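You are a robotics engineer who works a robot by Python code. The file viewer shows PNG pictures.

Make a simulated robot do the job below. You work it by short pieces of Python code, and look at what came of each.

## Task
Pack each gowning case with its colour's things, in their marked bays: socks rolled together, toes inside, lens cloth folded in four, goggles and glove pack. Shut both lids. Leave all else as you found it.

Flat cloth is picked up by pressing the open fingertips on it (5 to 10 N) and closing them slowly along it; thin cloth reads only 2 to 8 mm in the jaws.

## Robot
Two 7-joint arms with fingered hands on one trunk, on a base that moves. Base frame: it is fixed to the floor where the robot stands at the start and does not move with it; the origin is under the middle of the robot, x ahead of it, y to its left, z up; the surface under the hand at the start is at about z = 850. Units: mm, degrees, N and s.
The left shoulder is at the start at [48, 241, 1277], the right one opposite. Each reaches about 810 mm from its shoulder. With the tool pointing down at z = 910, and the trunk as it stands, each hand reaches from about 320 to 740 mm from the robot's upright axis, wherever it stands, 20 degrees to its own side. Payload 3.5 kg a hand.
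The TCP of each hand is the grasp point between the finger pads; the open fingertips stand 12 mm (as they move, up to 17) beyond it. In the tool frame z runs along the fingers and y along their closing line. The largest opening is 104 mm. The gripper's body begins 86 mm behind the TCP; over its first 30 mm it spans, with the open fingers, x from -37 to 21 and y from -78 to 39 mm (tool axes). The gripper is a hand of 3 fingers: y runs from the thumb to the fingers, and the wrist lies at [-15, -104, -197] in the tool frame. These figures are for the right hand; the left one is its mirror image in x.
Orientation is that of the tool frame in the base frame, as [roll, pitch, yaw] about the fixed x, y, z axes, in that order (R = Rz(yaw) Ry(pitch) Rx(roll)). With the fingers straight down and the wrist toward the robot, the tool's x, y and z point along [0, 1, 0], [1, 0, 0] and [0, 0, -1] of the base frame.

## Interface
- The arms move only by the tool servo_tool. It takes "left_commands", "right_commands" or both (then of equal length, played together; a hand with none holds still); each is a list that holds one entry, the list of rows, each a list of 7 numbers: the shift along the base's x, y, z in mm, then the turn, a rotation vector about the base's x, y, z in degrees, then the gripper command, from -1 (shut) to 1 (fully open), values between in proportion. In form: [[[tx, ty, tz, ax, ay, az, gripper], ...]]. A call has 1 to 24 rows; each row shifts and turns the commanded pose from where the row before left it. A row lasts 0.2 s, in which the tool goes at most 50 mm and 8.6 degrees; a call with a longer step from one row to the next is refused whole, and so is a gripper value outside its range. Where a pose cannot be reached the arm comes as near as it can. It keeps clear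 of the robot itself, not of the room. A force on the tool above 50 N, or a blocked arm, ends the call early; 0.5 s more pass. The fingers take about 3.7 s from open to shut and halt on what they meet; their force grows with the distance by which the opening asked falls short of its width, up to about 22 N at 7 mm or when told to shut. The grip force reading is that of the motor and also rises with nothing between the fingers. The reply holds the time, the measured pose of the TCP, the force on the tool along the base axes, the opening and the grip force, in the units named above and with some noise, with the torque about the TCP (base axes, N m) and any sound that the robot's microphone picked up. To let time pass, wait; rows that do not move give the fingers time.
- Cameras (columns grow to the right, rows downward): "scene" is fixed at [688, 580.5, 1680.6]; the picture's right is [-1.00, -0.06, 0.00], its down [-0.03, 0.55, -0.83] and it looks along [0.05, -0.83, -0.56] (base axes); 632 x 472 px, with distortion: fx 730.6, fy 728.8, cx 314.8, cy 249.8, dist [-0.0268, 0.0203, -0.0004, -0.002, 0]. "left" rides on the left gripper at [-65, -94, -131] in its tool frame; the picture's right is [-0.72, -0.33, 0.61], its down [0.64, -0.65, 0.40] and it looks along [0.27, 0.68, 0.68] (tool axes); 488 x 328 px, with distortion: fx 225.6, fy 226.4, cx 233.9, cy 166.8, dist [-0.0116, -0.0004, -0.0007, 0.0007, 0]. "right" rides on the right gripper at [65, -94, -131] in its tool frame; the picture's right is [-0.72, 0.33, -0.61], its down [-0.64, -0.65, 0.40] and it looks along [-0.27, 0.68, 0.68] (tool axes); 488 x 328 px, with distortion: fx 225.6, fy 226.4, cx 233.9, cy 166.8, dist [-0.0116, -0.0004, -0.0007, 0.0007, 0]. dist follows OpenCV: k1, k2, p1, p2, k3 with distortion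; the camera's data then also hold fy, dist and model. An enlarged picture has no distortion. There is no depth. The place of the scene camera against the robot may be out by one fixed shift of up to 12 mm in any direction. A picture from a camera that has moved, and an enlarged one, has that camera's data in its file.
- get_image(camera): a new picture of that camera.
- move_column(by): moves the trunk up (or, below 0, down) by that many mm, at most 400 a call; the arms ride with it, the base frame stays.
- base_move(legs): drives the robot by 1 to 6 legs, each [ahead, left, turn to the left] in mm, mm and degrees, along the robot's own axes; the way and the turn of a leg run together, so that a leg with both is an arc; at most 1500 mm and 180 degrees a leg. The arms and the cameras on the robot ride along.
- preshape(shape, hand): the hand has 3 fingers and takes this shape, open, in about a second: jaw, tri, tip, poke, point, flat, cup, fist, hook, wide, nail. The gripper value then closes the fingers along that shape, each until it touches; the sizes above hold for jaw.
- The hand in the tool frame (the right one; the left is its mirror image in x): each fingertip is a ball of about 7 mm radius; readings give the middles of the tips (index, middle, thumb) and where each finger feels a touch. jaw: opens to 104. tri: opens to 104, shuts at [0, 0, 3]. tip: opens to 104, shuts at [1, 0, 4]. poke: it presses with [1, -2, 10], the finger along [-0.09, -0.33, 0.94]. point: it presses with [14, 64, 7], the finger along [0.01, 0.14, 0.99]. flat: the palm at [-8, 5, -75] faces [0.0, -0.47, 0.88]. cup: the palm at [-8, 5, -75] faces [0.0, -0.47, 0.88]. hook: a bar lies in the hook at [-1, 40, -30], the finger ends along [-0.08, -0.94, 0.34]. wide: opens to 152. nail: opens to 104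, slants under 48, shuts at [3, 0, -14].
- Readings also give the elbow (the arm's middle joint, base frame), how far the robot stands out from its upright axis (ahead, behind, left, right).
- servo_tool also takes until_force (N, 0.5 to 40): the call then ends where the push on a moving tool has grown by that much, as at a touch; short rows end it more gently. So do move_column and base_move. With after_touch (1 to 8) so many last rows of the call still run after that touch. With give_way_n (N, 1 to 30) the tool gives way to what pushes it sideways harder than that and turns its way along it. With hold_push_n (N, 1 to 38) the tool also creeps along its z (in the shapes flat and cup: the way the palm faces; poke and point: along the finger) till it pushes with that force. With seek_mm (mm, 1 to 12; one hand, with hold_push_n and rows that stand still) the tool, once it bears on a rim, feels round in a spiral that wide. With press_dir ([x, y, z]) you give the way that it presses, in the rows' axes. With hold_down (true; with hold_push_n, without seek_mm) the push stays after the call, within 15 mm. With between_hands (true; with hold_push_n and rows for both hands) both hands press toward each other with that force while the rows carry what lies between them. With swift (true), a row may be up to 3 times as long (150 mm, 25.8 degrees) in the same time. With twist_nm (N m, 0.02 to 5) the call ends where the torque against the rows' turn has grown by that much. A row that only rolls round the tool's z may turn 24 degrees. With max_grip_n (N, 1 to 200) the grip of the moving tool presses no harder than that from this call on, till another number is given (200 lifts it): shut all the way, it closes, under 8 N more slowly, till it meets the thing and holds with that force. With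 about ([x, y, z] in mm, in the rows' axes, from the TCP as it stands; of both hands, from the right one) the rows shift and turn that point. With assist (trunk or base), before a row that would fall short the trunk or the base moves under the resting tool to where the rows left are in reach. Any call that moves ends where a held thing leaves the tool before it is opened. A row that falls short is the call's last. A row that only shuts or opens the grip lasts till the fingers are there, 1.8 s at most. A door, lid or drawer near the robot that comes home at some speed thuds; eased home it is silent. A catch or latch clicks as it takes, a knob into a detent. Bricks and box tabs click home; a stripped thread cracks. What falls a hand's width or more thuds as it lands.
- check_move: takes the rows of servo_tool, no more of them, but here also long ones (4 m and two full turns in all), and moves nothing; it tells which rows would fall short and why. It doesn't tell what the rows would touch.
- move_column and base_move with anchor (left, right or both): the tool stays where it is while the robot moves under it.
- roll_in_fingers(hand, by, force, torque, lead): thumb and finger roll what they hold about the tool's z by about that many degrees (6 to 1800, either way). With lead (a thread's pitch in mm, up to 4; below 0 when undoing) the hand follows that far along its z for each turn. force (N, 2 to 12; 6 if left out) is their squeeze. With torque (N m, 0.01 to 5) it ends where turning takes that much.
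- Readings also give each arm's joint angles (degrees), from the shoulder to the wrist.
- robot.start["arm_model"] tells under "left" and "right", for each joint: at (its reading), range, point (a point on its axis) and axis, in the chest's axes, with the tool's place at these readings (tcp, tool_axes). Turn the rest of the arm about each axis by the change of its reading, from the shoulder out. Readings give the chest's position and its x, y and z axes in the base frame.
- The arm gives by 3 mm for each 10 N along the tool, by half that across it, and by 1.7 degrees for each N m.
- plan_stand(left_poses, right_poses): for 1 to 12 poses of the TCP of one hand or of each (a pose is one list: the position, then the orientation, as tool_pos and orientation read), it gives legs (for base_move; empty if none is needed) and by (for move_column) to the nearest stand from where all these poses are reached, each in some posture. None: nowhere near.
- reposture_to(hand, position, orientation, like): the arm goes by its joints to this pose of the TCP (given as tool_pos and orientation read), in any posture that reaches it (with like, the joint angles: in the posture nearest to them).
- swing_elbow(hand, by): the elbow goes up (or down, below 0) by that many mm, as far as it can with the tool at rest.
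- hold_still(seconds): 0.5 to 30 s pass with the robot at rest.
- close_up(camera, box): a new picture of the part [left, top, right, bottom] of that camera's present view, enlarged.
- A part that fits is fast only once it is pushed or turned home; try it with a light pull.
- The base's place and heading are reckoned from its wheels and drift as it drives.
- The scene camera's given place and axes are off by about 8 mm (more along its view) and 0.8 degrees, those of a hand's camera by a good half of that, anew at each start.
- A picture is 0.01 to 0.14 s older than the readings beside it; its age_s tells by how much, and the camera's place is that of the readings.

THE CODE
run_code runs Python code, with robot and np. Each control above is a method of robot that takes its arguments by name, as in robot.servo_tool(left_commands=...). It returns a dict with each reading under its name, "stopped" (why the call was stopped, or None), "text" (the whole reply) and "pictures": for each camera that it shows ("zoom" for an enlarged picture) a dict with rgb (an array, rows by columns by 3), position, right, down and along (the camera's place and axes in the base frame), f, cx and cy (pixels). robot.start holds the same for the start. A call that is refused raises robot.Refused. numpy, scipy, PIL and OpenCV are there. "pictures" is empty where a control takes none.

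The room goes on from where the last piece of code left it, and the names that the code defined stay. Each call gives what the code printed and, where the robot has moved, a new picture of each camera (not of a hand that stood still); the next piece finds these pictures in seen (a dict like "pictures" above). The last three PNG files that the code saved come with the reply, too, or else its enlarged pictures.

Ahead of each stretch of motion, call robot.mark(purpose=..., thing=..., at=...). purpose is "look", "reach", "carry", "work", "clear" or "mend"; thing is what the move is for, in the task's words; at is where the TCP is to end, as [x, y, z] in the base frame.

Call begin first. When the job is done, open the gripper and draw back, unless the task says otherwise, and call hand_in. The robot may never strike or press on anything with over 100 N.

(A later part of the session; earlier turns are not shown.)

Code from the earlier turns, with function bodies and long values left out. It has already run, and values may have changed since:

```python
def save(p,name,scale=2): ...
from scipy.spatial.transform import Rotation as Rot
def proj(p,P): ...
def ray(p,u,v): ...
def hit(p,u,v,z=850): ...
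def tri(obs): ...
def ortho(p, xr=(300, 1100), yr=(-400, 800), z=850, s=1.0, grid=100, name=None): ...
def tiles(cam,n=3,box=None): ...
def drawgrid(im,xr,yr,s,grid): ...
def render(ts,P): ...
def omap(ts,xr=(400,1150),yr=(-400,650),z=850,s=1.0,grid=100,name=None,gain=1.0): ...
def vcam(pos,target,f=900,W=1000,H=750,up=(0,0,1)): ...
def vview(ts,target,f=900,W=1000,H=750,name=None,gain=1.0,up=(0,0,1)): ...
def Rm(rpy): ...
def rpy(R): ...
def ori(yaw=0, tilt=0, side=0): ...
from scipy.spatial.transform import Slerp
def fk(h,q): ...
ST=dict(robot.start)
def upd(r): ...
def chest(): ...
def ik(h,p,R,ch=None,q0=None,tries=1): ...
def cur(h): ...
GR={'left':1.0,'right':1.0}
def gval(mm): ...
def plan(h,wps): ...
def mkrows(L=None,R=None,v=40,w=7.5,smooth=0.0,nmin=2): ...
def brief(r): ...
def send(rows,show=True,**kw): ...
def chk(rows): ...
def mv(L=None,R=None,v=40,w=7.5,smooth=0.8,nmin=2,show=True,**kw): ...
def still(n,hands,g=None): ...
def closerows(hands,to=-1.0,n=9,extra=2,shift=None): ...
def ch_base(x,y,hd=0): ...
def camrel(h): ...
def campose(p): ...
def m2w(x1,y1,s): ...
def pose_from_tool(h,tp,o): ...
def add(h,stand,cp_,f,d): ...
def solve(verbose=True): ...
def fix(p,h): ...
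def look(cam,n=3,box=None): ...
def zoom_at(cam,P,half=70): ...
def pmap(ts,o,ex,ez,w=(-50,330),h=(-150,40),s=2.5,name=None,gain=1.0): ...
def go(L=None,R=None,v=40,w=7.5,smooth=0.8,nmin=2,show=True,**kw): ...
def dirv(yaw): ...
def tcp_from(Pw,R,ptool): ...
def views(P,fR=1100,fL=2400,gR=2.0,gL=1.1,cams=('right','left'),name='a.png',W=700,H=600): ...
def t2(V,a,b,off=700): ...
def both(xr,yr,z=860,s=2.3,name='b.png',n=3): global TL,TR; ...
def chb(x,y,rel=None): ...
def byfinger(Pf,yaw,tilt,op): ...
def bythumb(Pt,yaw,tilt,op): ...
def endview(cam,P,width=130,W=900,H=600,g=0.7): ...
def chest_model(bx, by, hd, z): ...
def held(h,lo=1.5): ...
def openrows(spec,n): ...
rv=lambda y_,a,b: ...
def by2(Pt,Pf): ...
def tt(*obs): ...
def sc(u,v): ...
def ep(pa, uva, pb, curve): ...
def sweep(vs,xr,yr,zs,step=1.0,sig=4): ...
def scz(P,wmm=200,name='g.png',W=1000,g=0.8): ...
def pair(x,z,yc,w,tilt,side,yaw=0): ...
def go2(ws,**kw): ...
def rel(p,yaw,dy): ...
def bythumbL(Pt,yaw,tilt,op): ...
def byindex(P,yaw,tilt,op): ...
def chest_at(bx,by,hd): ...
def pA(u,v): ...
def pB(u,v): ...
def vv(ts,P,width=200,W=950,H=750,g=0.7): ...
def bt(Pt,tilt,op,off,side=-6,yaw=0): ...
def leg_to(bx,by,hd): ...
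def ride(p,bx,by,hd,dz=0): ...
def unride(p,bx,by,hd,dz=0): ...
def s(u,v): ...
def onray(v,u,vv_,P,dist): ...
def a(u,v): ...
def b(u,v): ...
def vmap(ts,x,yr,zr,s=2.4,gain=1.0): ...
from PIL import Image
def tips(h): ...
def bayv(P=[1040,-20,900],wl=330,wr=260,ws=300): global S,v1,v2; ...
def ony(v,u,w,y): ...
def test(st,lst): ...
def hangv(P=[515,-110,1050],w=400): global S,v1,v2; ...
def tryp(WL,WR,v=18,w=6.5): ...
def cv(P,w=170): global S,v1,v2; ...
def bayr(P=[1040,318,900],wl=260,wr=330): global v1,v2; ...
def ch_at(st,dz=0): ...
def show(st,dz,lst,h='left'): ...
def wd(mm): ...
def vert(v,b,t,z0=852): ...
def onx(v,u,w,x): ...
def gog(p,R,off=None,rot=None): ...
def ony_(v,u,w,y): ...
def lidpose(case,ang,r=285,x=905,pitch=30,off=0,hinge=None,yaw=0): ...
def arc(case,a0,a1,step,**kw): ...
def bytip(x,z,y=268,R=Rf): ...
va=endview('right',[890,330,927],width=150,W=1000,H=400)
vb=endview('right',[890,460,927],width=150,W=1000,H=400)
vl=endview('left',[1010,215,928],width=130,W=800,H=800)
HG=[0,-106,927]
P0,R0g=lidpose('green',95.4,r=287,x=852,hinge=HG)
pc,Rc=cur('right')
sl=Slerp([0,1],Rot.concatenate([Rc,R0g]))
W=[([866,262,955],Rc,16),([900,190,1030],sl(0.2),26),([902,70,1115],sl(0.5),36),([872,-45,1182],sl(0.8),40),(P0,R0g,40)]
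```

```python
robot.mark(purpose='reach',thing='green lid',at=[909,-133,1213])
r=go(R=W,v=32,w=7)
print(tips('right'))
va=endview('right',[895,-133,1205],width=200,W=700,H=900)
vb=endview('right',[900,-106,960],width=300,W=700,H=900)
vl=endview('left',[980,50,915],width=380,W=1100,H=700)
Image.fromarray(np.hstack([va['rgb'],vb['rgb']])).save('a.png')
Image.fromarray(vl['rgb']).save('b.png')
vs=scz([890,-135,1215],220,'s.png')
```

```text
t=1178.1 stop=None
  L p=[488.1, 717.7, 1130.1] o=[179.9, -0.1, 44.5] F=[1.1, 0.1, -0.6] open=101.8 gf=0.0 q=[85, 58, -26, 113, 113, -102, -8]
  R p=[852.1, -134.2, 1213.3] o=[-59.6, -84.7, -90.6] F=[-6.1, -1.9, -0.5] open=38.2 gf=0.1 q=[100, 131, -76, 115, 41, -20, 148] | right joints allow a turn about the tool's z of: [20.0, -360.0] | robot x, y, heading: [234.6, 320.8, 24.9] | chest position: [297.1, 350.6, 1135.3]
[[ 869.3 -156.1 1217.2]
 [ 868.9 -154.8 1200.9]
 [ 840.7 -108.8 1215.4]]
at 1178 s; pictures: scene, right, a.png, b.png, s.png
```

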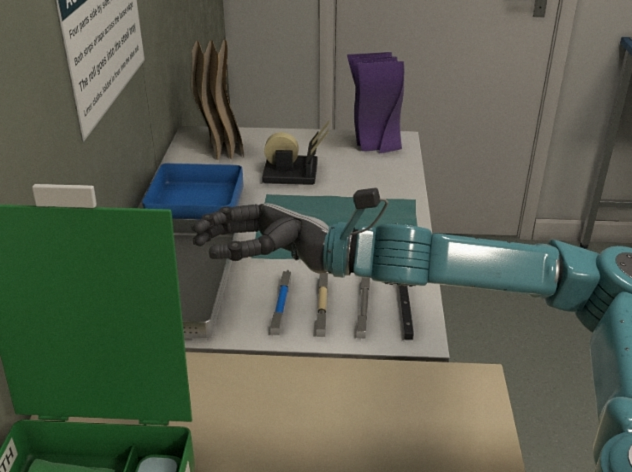

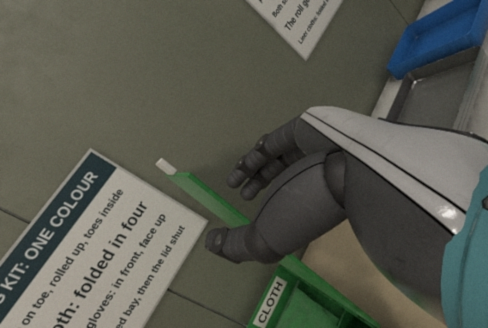

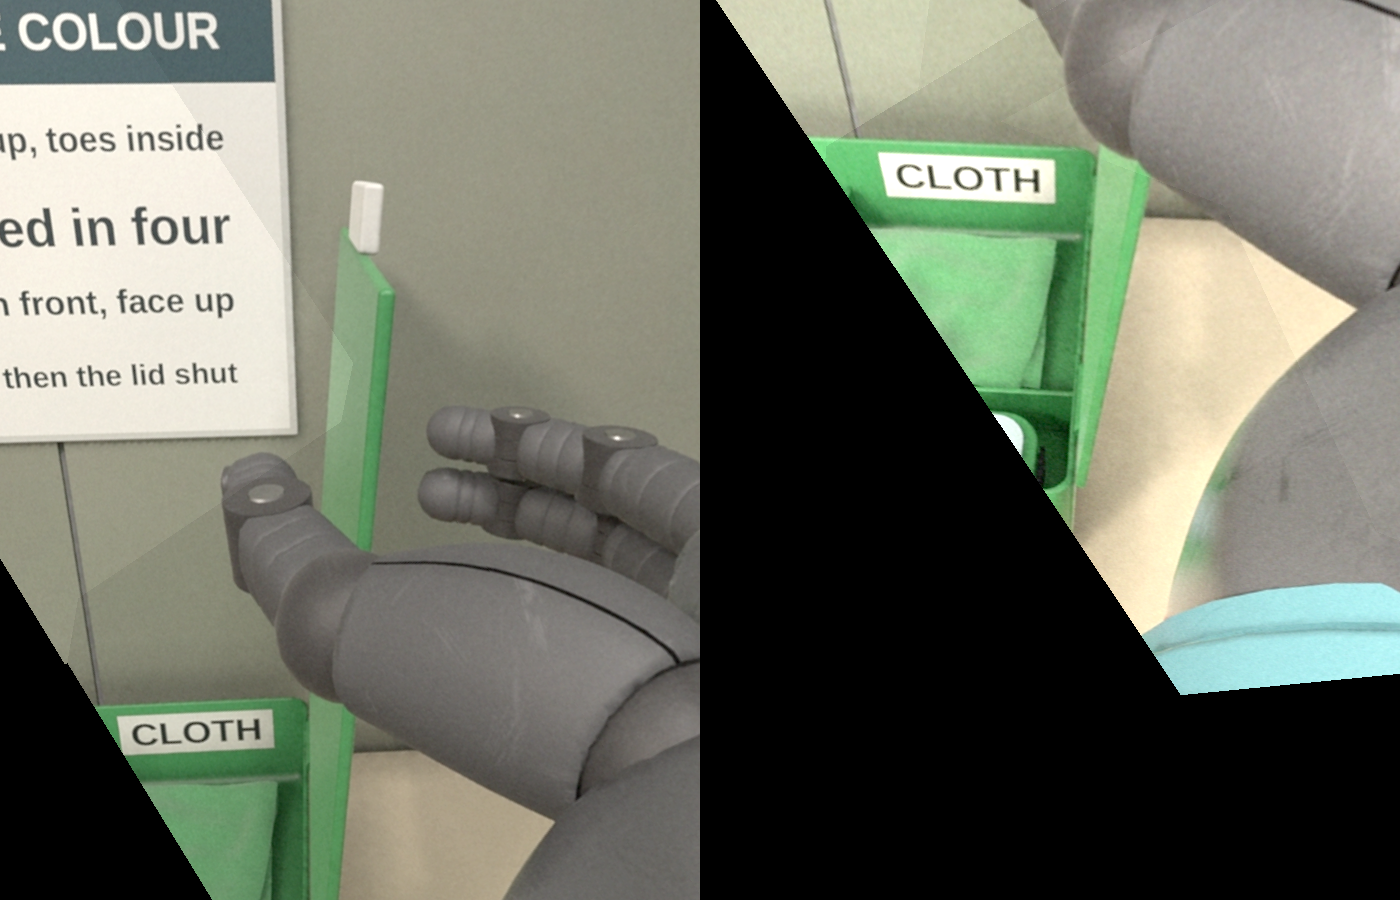

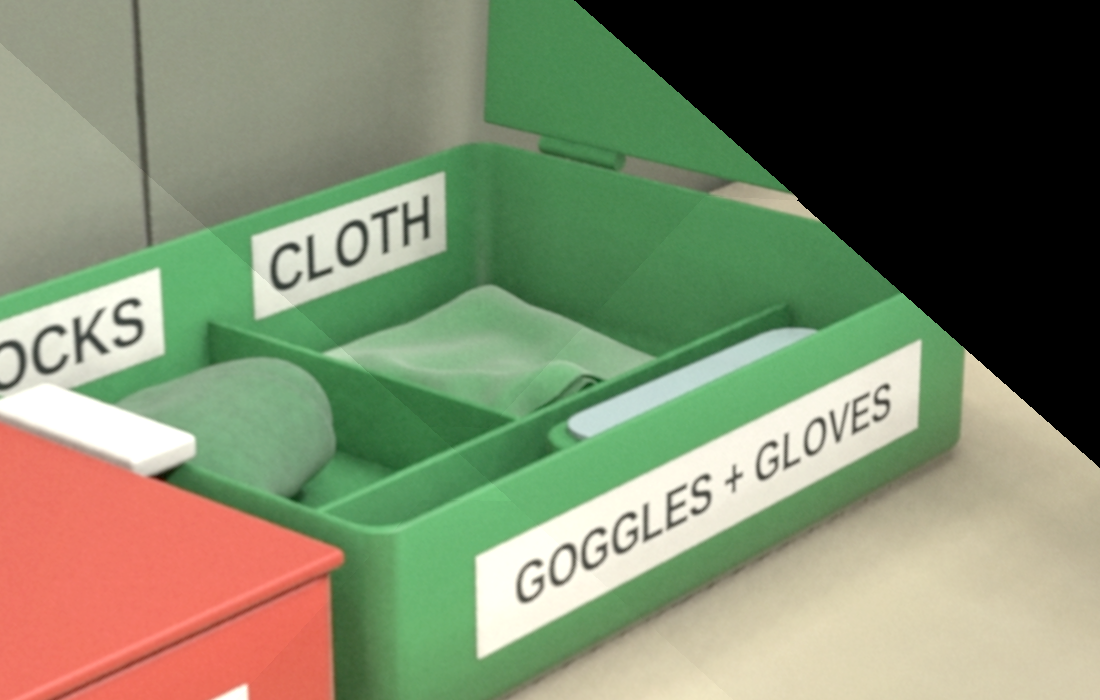

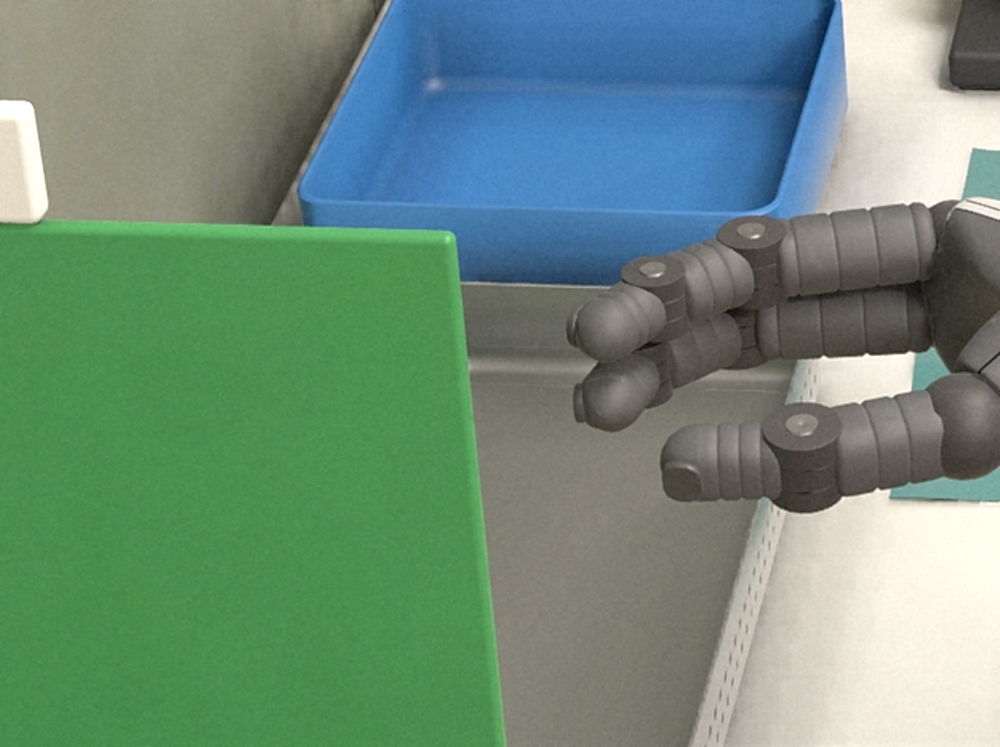

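```python
a=ony_(vs,605,325,-156); b=ony_(vs,690,458,-108.8); e=ony_(vs,466,340,-133); t=ony_(vs,455,236,-136)
print(a,b,e,t,'edge x',e[0]+869.3-a[0],e[0]+840.7-b[0])
for uv in [(379,292),(395,292),(359,545),(373,545),(341,720),(353,720),(328,895),(338,895)]: print('edge',onx(va,*uv,897))
for uv in [(1076,486),(1087,486),(1136,175),(1149,175)]: print('low',onx(vb,uv[0]-700,uv[1],897))
print('rim',hit(vb,1073-700,470,925).round(1),hit(vb,1090-700,170,925).round(1),hit(vb,1050-700,490,925).round(1))
```

```text
[ 871.3 -156.  1216.2] [ 844.3 -108.8 1213.4] [ 896.2 -133.  1225.8] [ 896.6 -136.  1250. ] edge x 894.2 892.6000000000001
edge [ 897.  -140.9 1249.3]
edge [ 897.  -145.2 1249.3]
edge [ 897.  -135.8 1173.6]
edge [ 897.  -140.1 1173.5]
edge [ 897.  -130.1 1108.9]
edge [ 897.  -134.1 1108.7]
edge [ 897.  -125.  1030.2]
edge [ 897.  -128.7 1030. ]
low [ 897.  -117.9  936.4]
low [ 897.  -122.8  937.1]
low [ 897.  -130.7 1110.5]
low [ 897.  -134.4 1110.8]
rim [ 912.4 -115.8  925. ] [1123.8 -112.5  925. ] [ 900.7 -105.9  925. ]
at 1178 s; pictures: none, as the robot has not moved
```

```python
print(onx(va,450,432,869.3),onx(va,440,495,868.9))
HG=[0,-114,927]
kw=dict(r=287,hinge=HG)
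print(lidpose('green',95.4,x=908.5,off=0.5,**kw)[0])
r=go(R=[(*lidpose('green',95.4,x=890,off=1.5,**kw),24),(*lidpose('green',95.4,x=908.5,off=0.5,**kw),13)],v=11,max_grip_n=6,show=False)
r=send(still(2,['right']))
print(tips('right'))
va=endview('right',[894,-141,1215],width=140,W=800,H=700); vs=scz([890,-135,1215],180,'s.png'); Image.fromarray(va['rgb']).save('a.png')
```

```text
[ 869.3 -156.6 1218.7] [ 868.9 -154.7 1201.9]
[ 908.5 -141.5 1212.7]
t=1180.5 stop=None
  L p=[488.1, 717.8, 1130.1] o=[179.9, -0.1, 44.5] F=[1.0, 0.3, -0.7] open=101.8 gf=0.0 q=[85, 58, -26, 113, 113, -102, -8]
  R p=[908.3, -140.5, 1211.9] o=[-59.1, -84.8, -91.1] F=[-6.8, -1.4, -0.9] open=14.5 gf=0.0 q=[101, 121, -77, 105, 39, -20, 147] | left_mean force: [1.07, -0.03, -0.6] | right_mean force: [-6.72, -1.65, -0.88] | right joints allow a turn about the tool's z of: [110.0, -130.0] | robot x, y, heading: [234.6, 320.8, 24.9] | chest position: [297.1, 350.7, 1135.3]
[[ 918.7 -150.3 1216.8]
 [ 918.3 -149.9 1200.3]
 [ 903.  -125.7 1213.9]]
at 1181 s; pictures: scene, right, s.png, a.png
```

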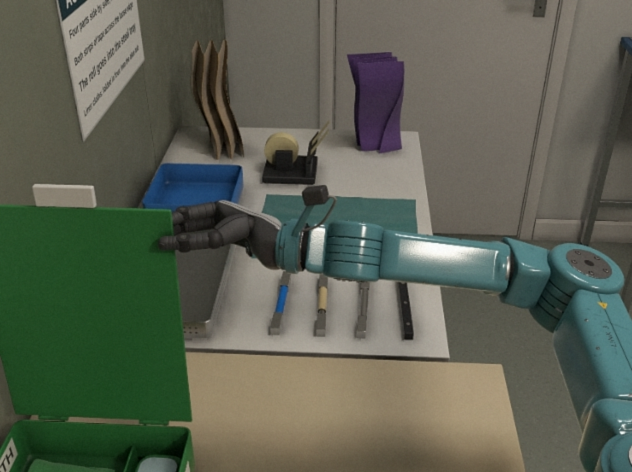

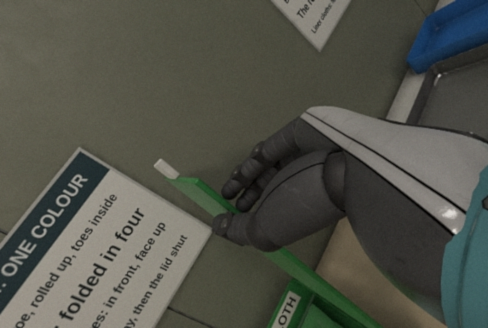

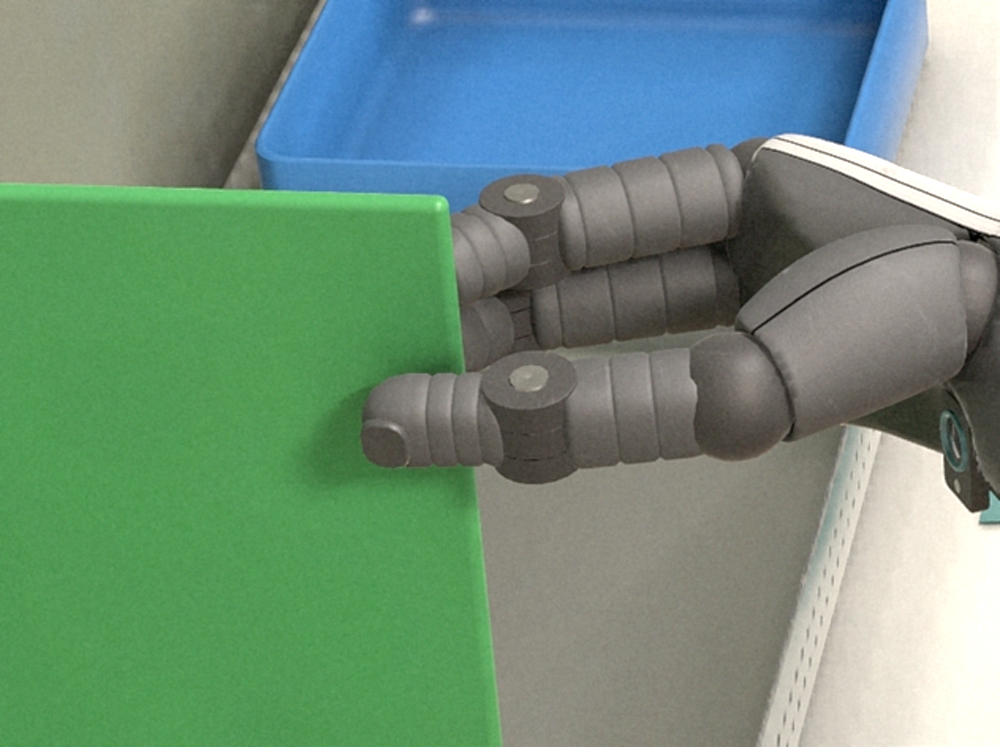

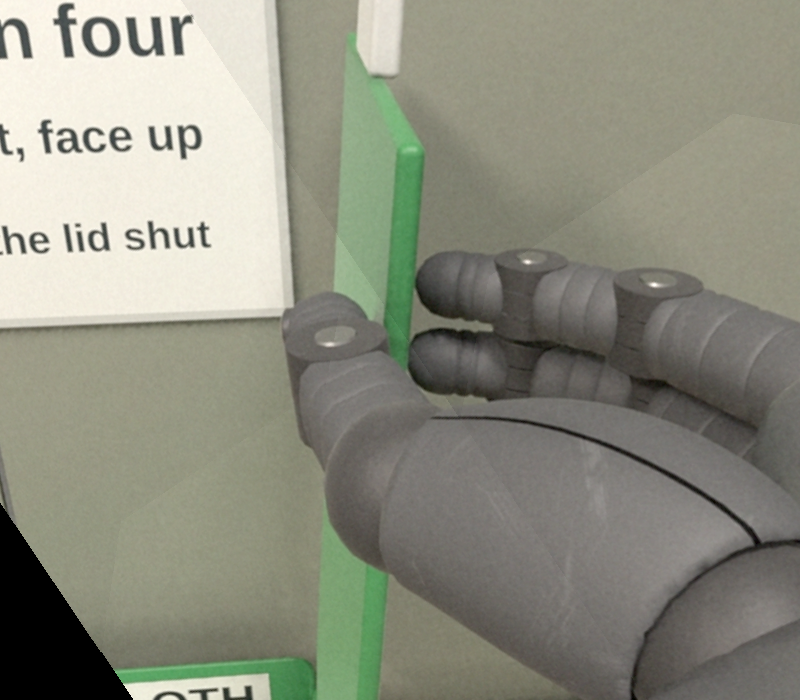

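```python
robot.mark(purpose='work',thing='green lid',at=[890,173,938])
kw=dict(r=287,hinge=HG,x=908,off=0.5)
r=go(R=arc('green',95.4,90,3,**kw),v=12,until_force=7,show=False)
print(r['stopped'],r['right_force'])
if not r['stopped']:
    r=go(R=arc('green',90,10,4,**kw),v=20,w=4.5)
print(tips('right'))
p,R=cur('right')
va=endview('right',p+[-10,20,-20],width=220,W=800,H=700)
vl=endview('left',[960,200,945],width=300,W=800,H=700)
Image.fromarray(np.hstack([va['rgb'],vl['rgb']])).save('a.png')
```

```text
None [-6.1, -1.4, -1.2]
t=1187.0 stop=None
  L p=[488.1, 717.7, 1130.2] o=[179.9, -0.1, 44.5] F=[1.2, -0.1, -0.6] open=101.8 gf=0.0 q=[86, 58, -26, 113, 113, -102, -8]
  R p=[907.9, 168.5, 976.5] o=[120.1, -10.0, 89.8] F=[-3.6, -0.7, -0.7] open=15.0 gf=0.1 q=[79, 79, -100, 127, -33, -83, 123] | right_touch: [-, -, [0.4, -12.2, -7.0]] | right joints allow a turn about the tool's z of: [70.0, -80.0] | robot x, y, heading: [234.6, 320.8, 24.9] | chest position: [297.1, 350.6, 1135.3]
[[918.4 172.6 986.7]
 [917.9 156.1 984.8]
 [902.5 171.8 961.9]]
at 1187 s; pictures: scene, right, a.png
```

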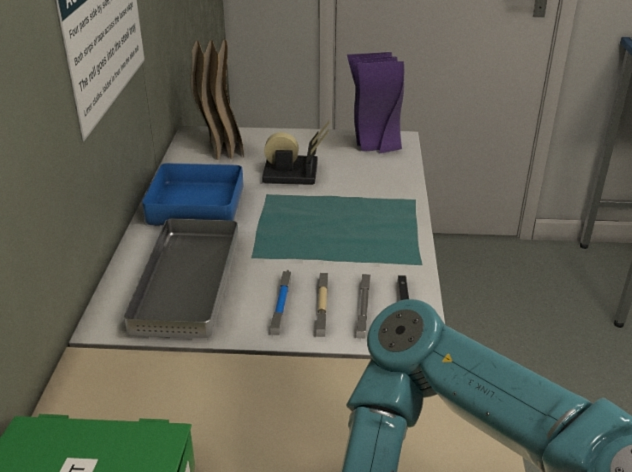

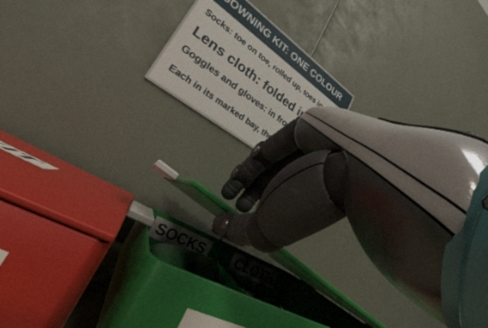

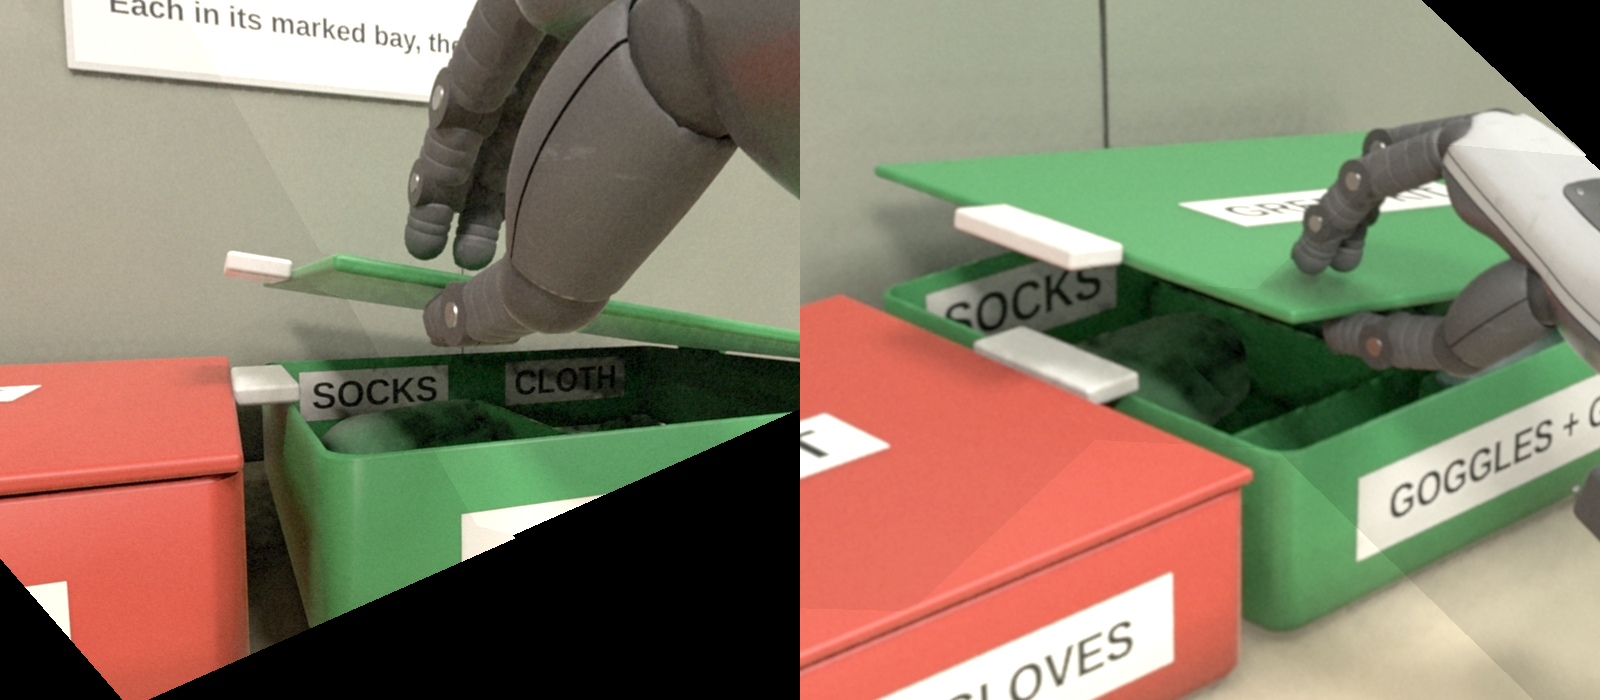

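```python
print(onx(va,450,449,895),onx(va,700,424,895))
Rf=lidpose('green',2,**kw)[1]
tp=np.array(ST['right_fingertips'])[2]
def bytip(x,z,y=174,R=Rf): return (np.array([x,y,z])-R.apply(tp),R,None)
r=go(R=[bytip(902,948,173,lidpose('green',6,**kw)[1]),bytip(900,937)],v=7,w=3,show=False)
print(r['stopped'],r['right_force'],tips('right')[2])
r=go(R=[bytip(895,934.3),bytip(891,931.5),bytip(888.5,928),bytip(886,923)],v=1.8,until_force=5)
print(tips('right'))
va=endview('right',[895,205,930],width=160,W=800,H=700)
vl=endview('left',[960,210,930],width=240,W=800,H=700)
Image.fromarray(np.hstack([va['rgb'],vl['rgb']])).save('a.png')
```

```text
[895.  174.6 928.3] [895.   86.1 929.5]
None [-3.8, -1.5, -1.5] [901.9 172.9 938.6]
t=1191.4 stop=None
  L p=[488.2, 717.8, 1130.1] o=[179.9, -0.1, 44.5] F=[1.3, -0.3, -1.1] open=101.8 gf=0.1 q=[85, 58, -26, 113, 113, -102, -8]
  R p=[891.1, 172.8, 937.5] o=[120.3, -2.1, 90.1] F=[-3.3, -0.8, -0.7] open=14.7 gf=0.1 q=[78, 75, -107, 126, -39, -87, 119] | right joints allow a turn about the tool's z of: [50.0, -70.0] | robot x, y, heading: [234.6, 320.8, 24.9] | chest position: [296.9, 350.5, 1136.1]
[[901.6 178.3 947. ]
 [901.2 161.7 947.4]
 [886.1 173.2 923.5]]
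at 1191 s; pictures: scene, right, a.png
```

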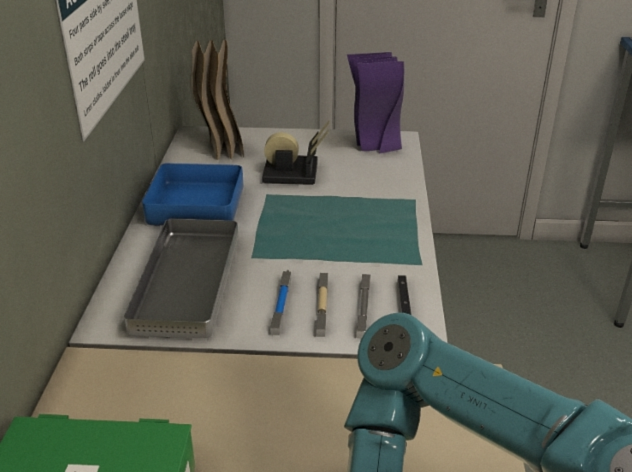

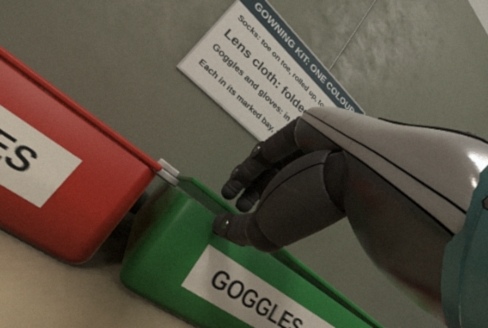

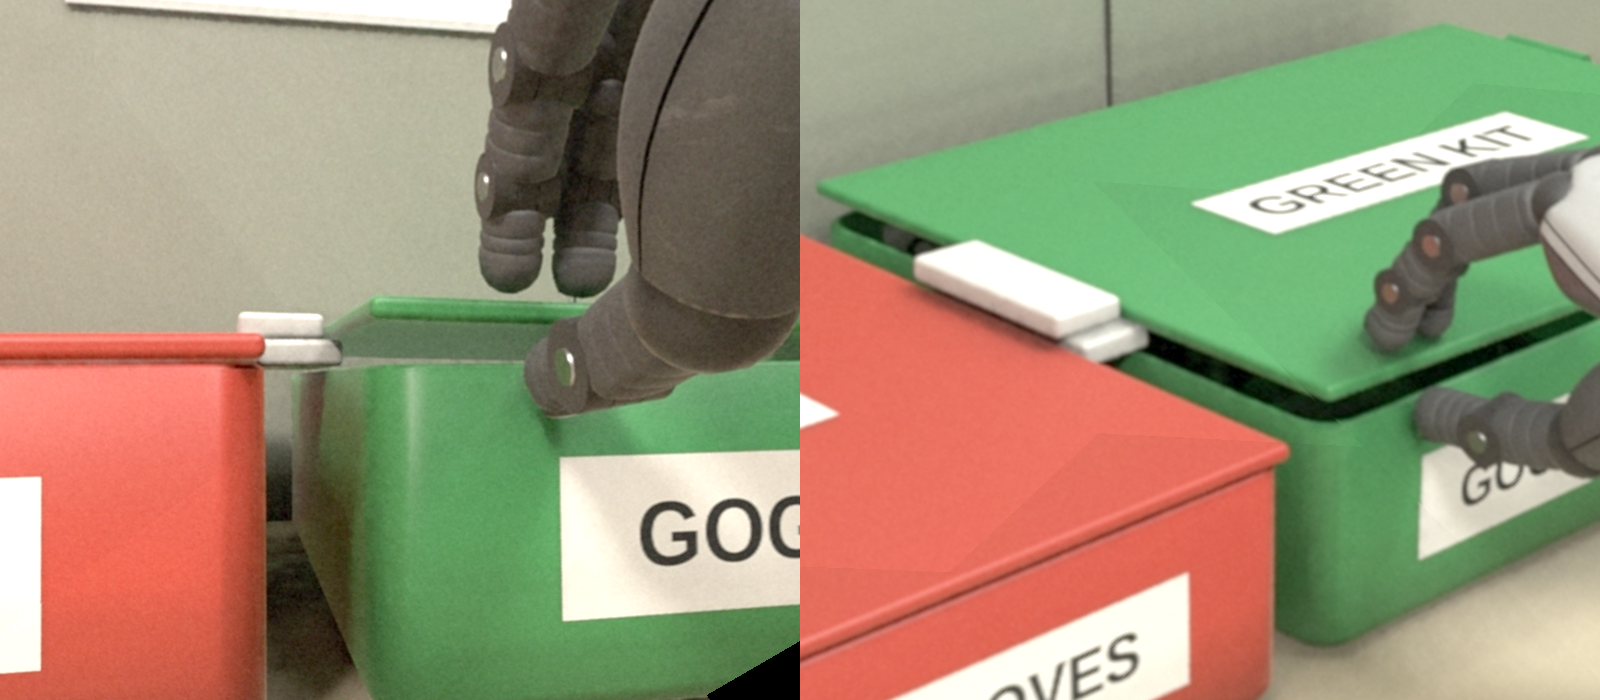

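```python
print('green tab tip',tt((va,238,313),(vl,1057-800,321)),'green tab root',tt((va,322,314),(vl,1119-800,297)),'red tab tip',tt((va,341,342),(vl,1147-800,328)))
print('red lid corner',tt((va,263,337),(vl,1288-800,446)),'green lid corner',tt((va,372,298),(vl,1327-800,390)))
Rd=ori(0,0,8)
pc,Rc=cur('right'); sl=Slerp([0,1],Rot.concatenate([Rc,Rd]))
W=[([876,174,962],sl(0.05),20),([925,198,1012],sl(0.5),50),([1012,222,985],Rd,80)]
tryp(None,W+[([1012,222,925],Rd,None),([1012,185,925],Rd,None)],v=28,w=7)
robot.mark(purpose='mend',thing='green case',at=[1012,222,925])
r=go(R=W,v=28,w=7,show=False)
r=upd(robot.preshape(shape='tip',hand='right')); GR['right']=1.0; brief(r)
print(ST['right_fingertips'],tips('right'))
va=endview('right',[1012,222,935],width=220,W=900,H=750)
vl=endview('left',[1012,222,950],width=240,W=800,H=750)
Image.fromarray(np.hstack([va['rgb'],vl['rgb']])).save('a.png')
```

```text
green tab tip ([989.5, 238.7, 941.8], array([3.6, 3.6])) green tab root ([990.5, 213.0, 942.2], array([3.5, 3.5])) red tab tip ([983.2, 208.1, 933.0], array([3.7, 3.7]))
red lid corner ([895.6, 233.7, 930.0], array([2.9, 2.9])) green lid corner ([902.0, 211.6, 938.6], array([3.1, 3.1]))
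14 every row is in reach
t=1195.0 stop=None
  L p=[488.1, 717.8, 1130.1] o=[179.9, -0.1, 44.5] F=[0.3, -0.2, -0.9] open=101.8 gf=0.0 q=[86, 58, -26, 113, 113, -102, -8]
  R p=[1011.7, 221.2, 985.7] o=[180.0, -7.6, 90.1] F=[-1.2, 0.8, -0.5] open=95.2 gf=0.1 q=[105, 56, -88, 75, 69, -65, 50] | robot x, y, heading: [234.6, 320.8, 24.9] | chest position: [297.3, 350.7, 1134.7]
[[0.7, 54.2, 4.3], [-8.9, -2.8, -44.2], [0.0, -60.4, 2.3]] [[1065.9  222.6  981.5]
 [1008.9  206.5 1028.3]
 [ 951.3  221.4  983.4]]
at 1195 s; pictures: scene, right, a.png
```

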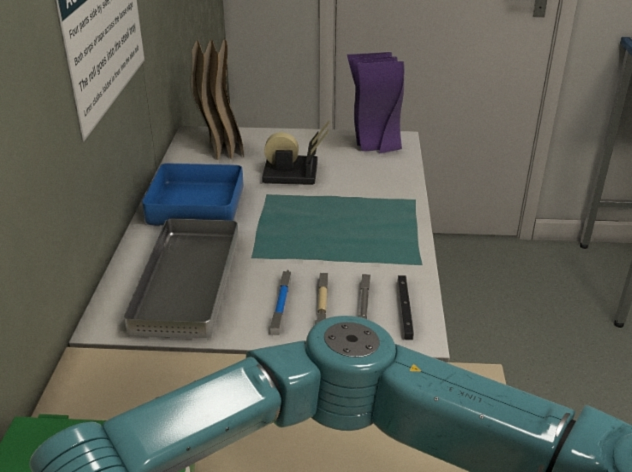

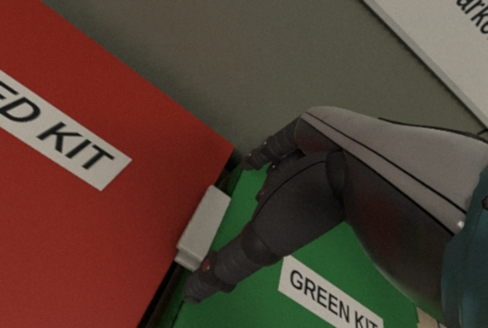

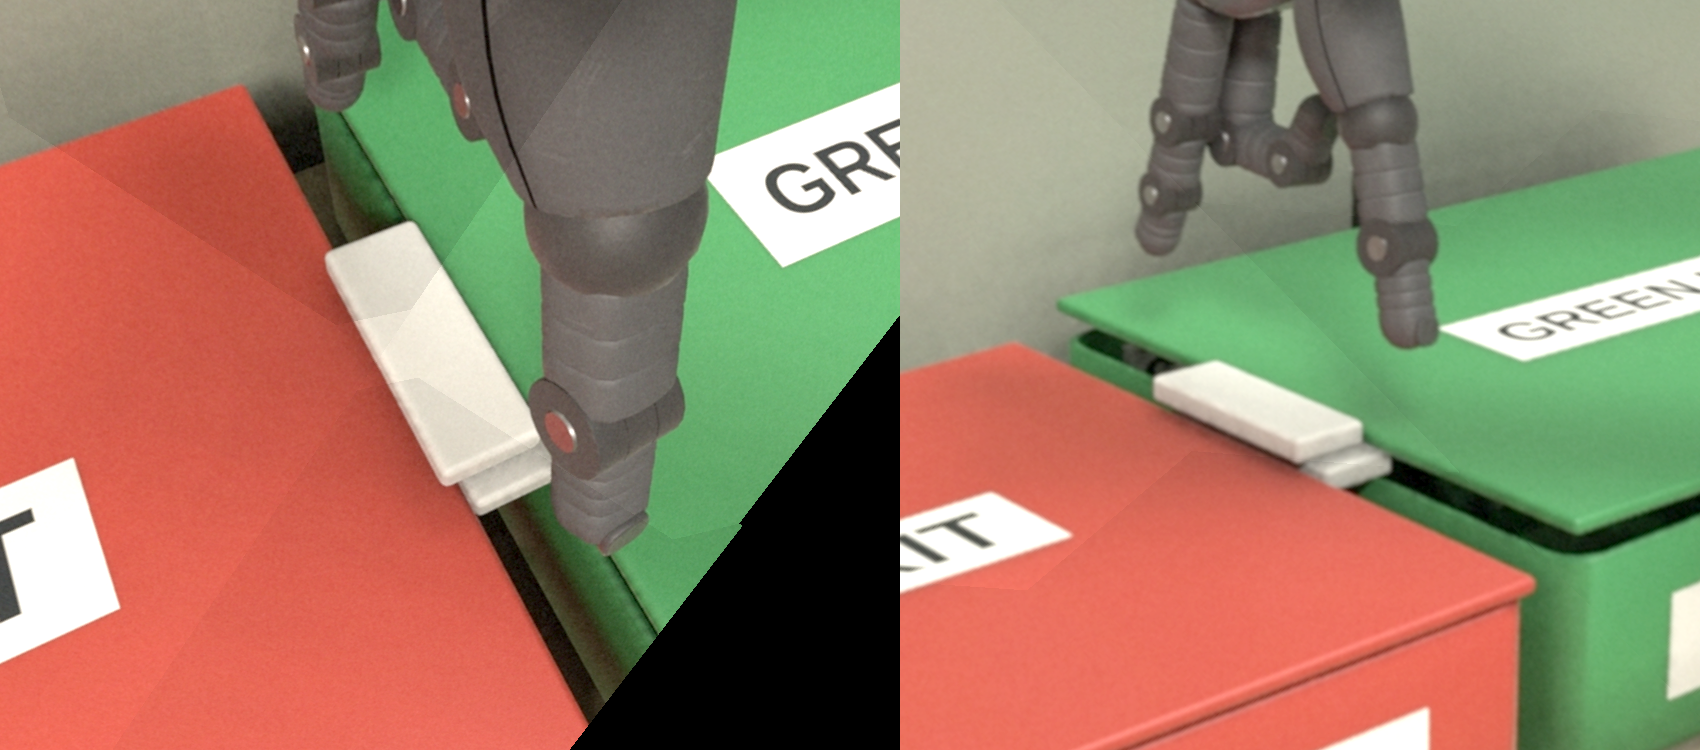

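```python
for nm,uv,z in [('red edge',(245,88),930),('red edge',(325,230),930),('red edge',(485,520),930),('red edge',(588,722),930),('green edge',(341,112),938),('green edge',(402,215),938),('green edge',(612,560),938),('green edge',(660,630),938),
  ('gtab tip back',(327,255),942),('gtab root back',(412,222),942),('gtab tip front',(445,472),942),('rtab root front',(478,503),934),('rtab',(550,468),934)]:
    print(nm,hit(va,*uv,z).round(1))
print('mid finger low',ony_(vl,1295-900,186,209),ony_(vl,1222-900,166,209),'index tip',ony_(vl,1157-900,233,222.6),'thumb',ony_(vl,1408-900,322,221.4))
print('check index in right view',hit(va,335,85,981.5).round(1),hit(va,600,505,983.4).round(1))
```

```text
red edge [1133.   233.4  930. ]
red edge [1071.   231.8  930. ]
red edge [976.6 230.2 930. ]
red edge [928.6 230.9 930. ]
green edge [1102.7  213.1  938. ]
green edge [1060.3  212.9  938. ]
green edge [954.2 211.3 938. ]
green edge [937.1 210.  938. ]
gtab tip back [1053.7  236.6  942. ]
gtab root back [1054.   212.7  942. ]
gtab tip front [986.7 235.5 942. ]
rtab root front [979.7 230.6 934. ]
rtab [980.1 211.7 934. ]
mid finger low [1030.2  209.  1002.4] [1065.9  209.  1000.5] index tip [1082.   222.6  977.5] thumb [964.3 221.4 979.8]
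check index in right view [1067.3  224.   981.5] [954.1 222.1 983.4]
at 1195 s; pictures: none, as the robot has not moved
```

```python
Rd=ori(0,1,4)
r=go(R=[([1018,220.5,955],Rd,None)],v=14,show=False)
r=go(R=[([1018,220.5,933],Rd,None)],v=5,until_force=4)
print(tips('right'))
va=endview('right',[1012,222,935],width=220,W=900,H=750)
vl=endview('left',[1012,222,940],width=200,W=800,H=750)
Image.fromarray(np.hstack([va['rgb'],vl['rgb']])).save('a.png')
```

```text
t=1197.9 stop=None
  L p=[488.1, 717.8, 1130.1] o=[179.9, -0.1, 44.5] F=[0.6, -0.3, -0.3] open=101.8 gf=0.1 q=[86, 58, -26, 113, 113, -102, -8]
  R p=[1018.2, 220.1, 933.7] o=[178.9, -4.0, 89.7] F=[-0.7, 0.3, 0.4] open=100.0 gf=0.0 q=[102, 54, -92, 74, 63, -60, 54] | right joints allow a turn about the tool's z of: [70.0, -70.0] | robot x, y, heading: [234.6, 320.8, 24.9] | chest position: [297.2, 350.7, 1134.8]
[[1072.5  220.7  930.5]
 [1013.2  207.6  980.1]
 [ 959.5  220.7  930.4]]
at 1198 s; pictures: scene, right, a.png
```

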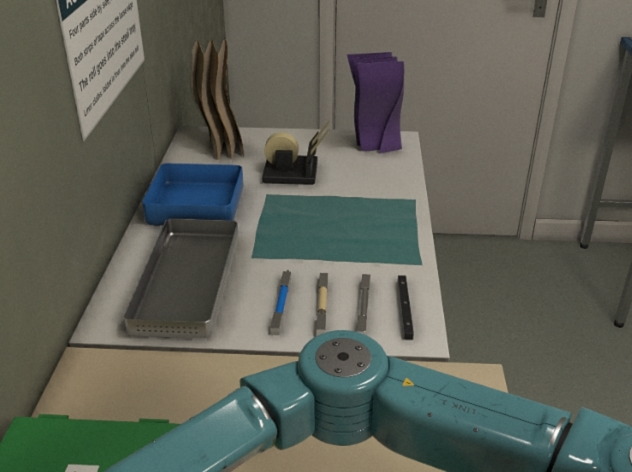

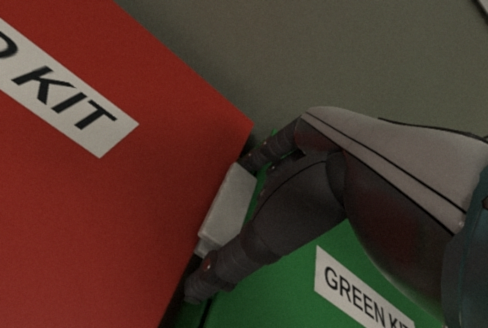

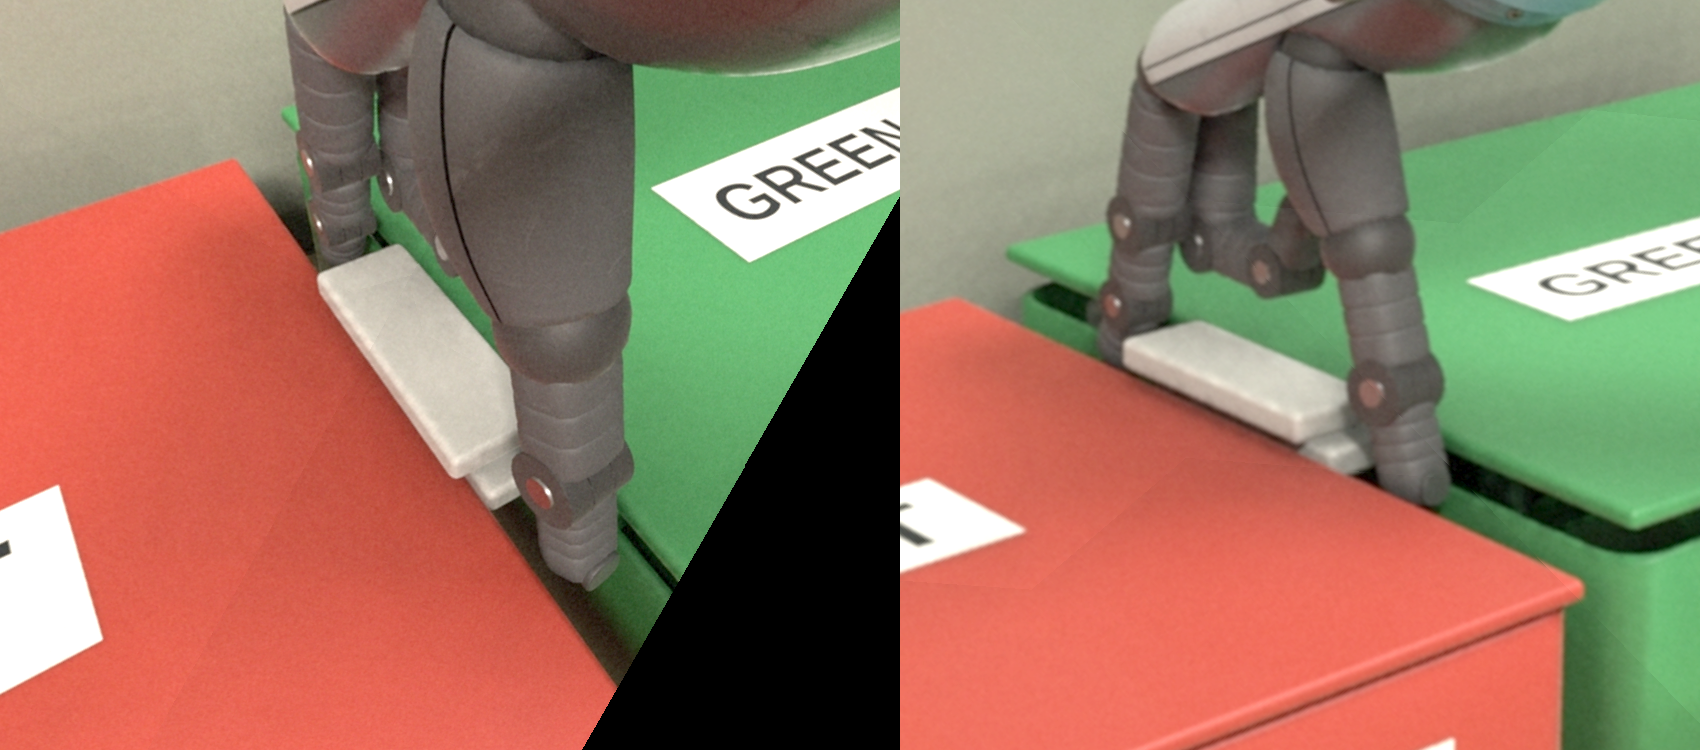

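```python
robot.mark(purpose='mend',thing='green case',at=[1018,184,933])
r=go(R=[([1018.3,192,933.2],Rd,None)],v=3.5,until_force=20)
print(tips('right'))
va=endview('right',[1012,205,935],width=220,W=900,H=750)
vl=endview('left',[1012,210,935],width=200,W=800,H=750)
Image.fromarray(np.hstack([va['rgb'],vl['rgb']])).save('a.png')
```

```text
t=1200.8 stop=None
  L p=[488.2, 718.1, 1130.0] o=[179.9, 0.0, 44.5] F=[1.0, 0.1, -0.2] open=101.8 gf=0.0 q=[86, 58, -26, 113, 113, -102, -8]
  R p=[1017.8, 194.2, 932.6] o=[179.2, -3.9, 90.1] F=[-0.8, 4.7, 0.4] open=94.6 gf=0.0 q=[101, 58, -91, 75, 65, -59, 50] | right_touch: [[-6.1, 57.7, -1.9], -, [-6.0, -58.9, -3.5]] | right joints allow a turn about the tool's z of: [70.0, -70.0] | robot x, y, heading: [234.6, 320.8, 24.9] | chest position: [297.3, 351.1, 1134.8]
[[1076.5  194.   931.8]
 [1013.2  181.7  979. ]
 [ 957.5  193.8  931. ]]
at 1202 s; pictures: scene, right, a.png
```

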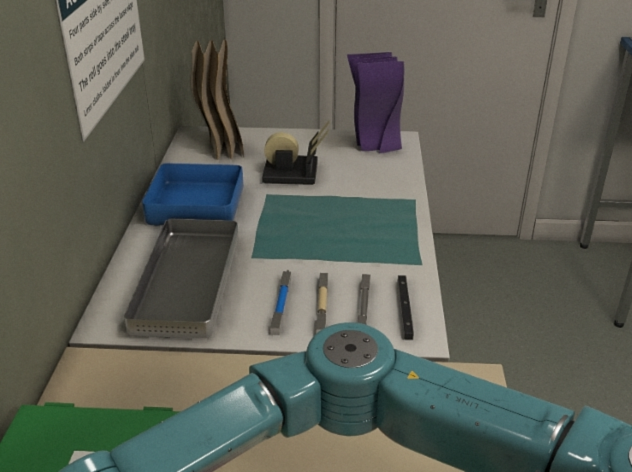

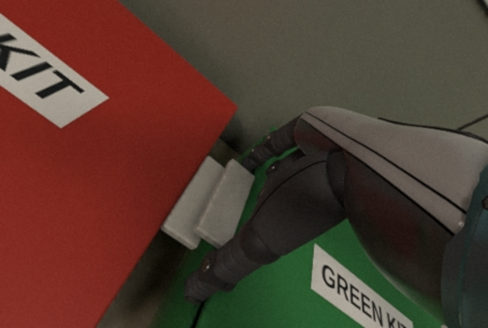

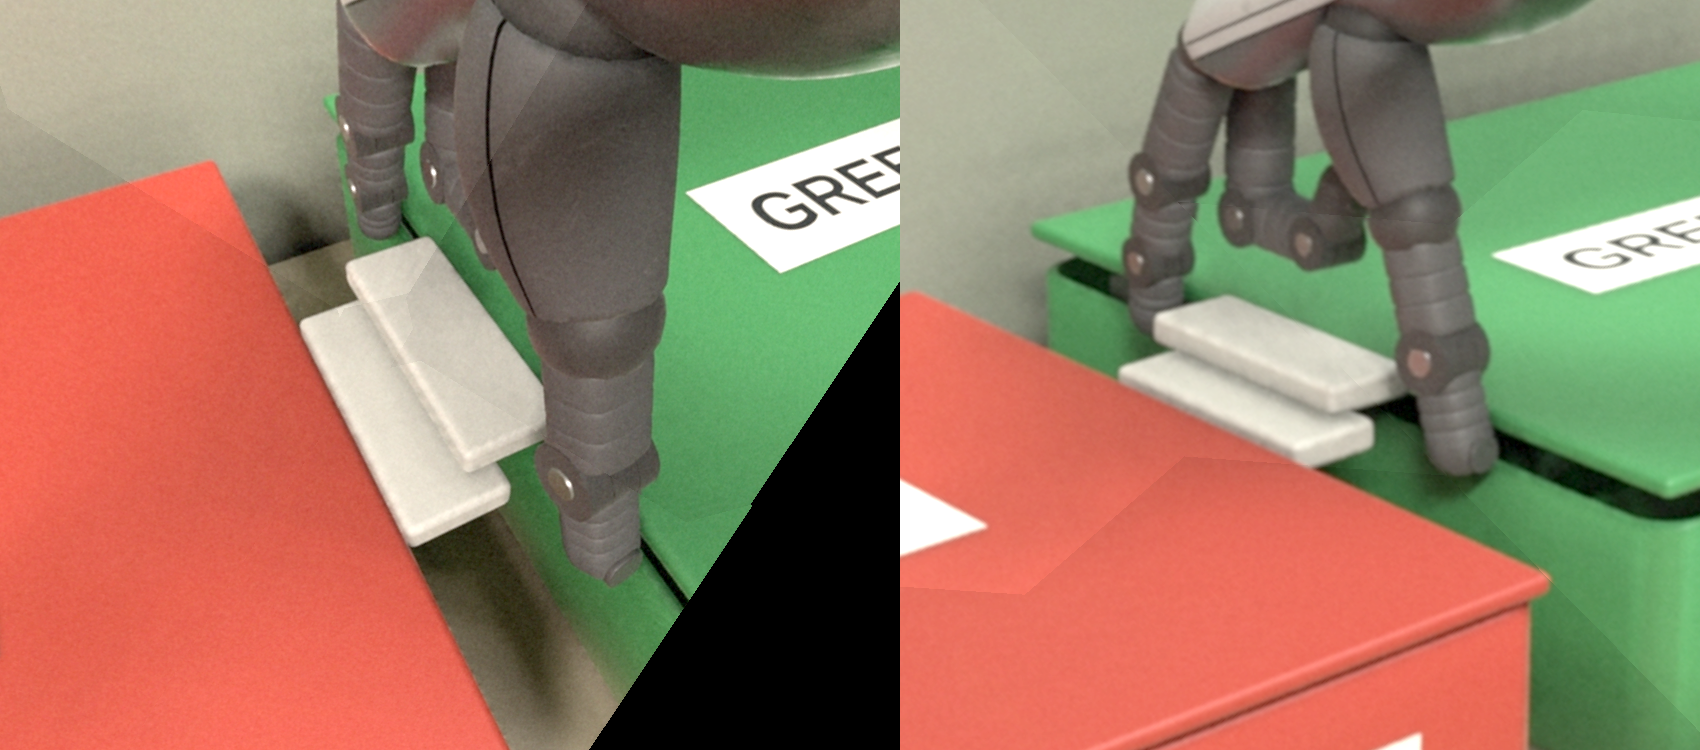

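```python
print('gtab tip',hit(va,347,265,942).round(1),hit(va,467,459,942).round(1),'rtab tip',hit(va,508,489,934).round(1),'rtab root',hit(va,412,533,934).round(1),hit(va,302,322,934).round(1))
print(tt((va,467,459),(vl,1332-900,394)),tt((va,508,489),(vl,1373-900,422)))
```

```text
gtab tip [1052.4  215.3  942. ] [985.4 214.3 942. ] rtab tip [978.9 207.4 934. ] rtab root [978.9 230.4 934. ] [1045.9  231.5  934. ]
([990.0, 214.7, 937.3], array([2.8, 2.8])) ([982.1, 208.3, 930.9], array([2.7, 2.7]))
at 1202 s; pictures: none, as the robot has not moved
```

```python
g=GR['right']
r=send({'right':[[0,-3,0,0,0,0,g]]*4+[[0,0,0,0,0,0,g]]},until_force=15,show=False)
print(r['stopped'],r['right_force'],r['right_tool_pos'],[l for l in r['text'].split('\n') if 'heard' in l])
r=send({'right':[[0,0.3,-2,0,0,0,g]]*4+[[0,0,0,0,0,0,g]]},until_force=6)
print(tips('right'))
va=endview('right',[1012,200,930],width=220,W=900,H=750)
vl=endview('left',[1000,200,930],width=220,W=800,H=750)
Image.fromarray(np.hstack([va['rgb'],vl['rgb']])).save('a.png')
```

```text
None [-1.8, 6.1, -1.0] [1018.0, 183.0, 932.7] []
t=1205.6 stop=None
  L p=[488.0, 718.1, 1129.9] o=[179.9, 0.0, 44.5] F=[1.1, 0.2, -0.5] open=101.8 gf=0.0 q=[86, 58, -26, 113, 113, -102, -8]
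  R p=[1018.0, 182.6, 925.6] o=[179.3, -3.7, 90.2] F=[-0.8, 3.6, 1.2] open=85.5 gf=0.0 q=[100, 59, -91, 75, 65, -58, 49] | right_touch: [[-5.9, 46.5, 1.7], -, [-5.6, -55.2, -2.9]] | right joints allow a turn about the tool's z of: [80.0, -60.0] | robot x, y, heading: [234.6, 320.8, 24.9] | chest position: [297.2, 351.1, 1134.8]
[[1064.1  183.5  921.6]
 [1013.5  170.3  972. ]
 [ 964.4  183.4  923. ]]
at 1207 s; pictures: scene, right, a.png
```

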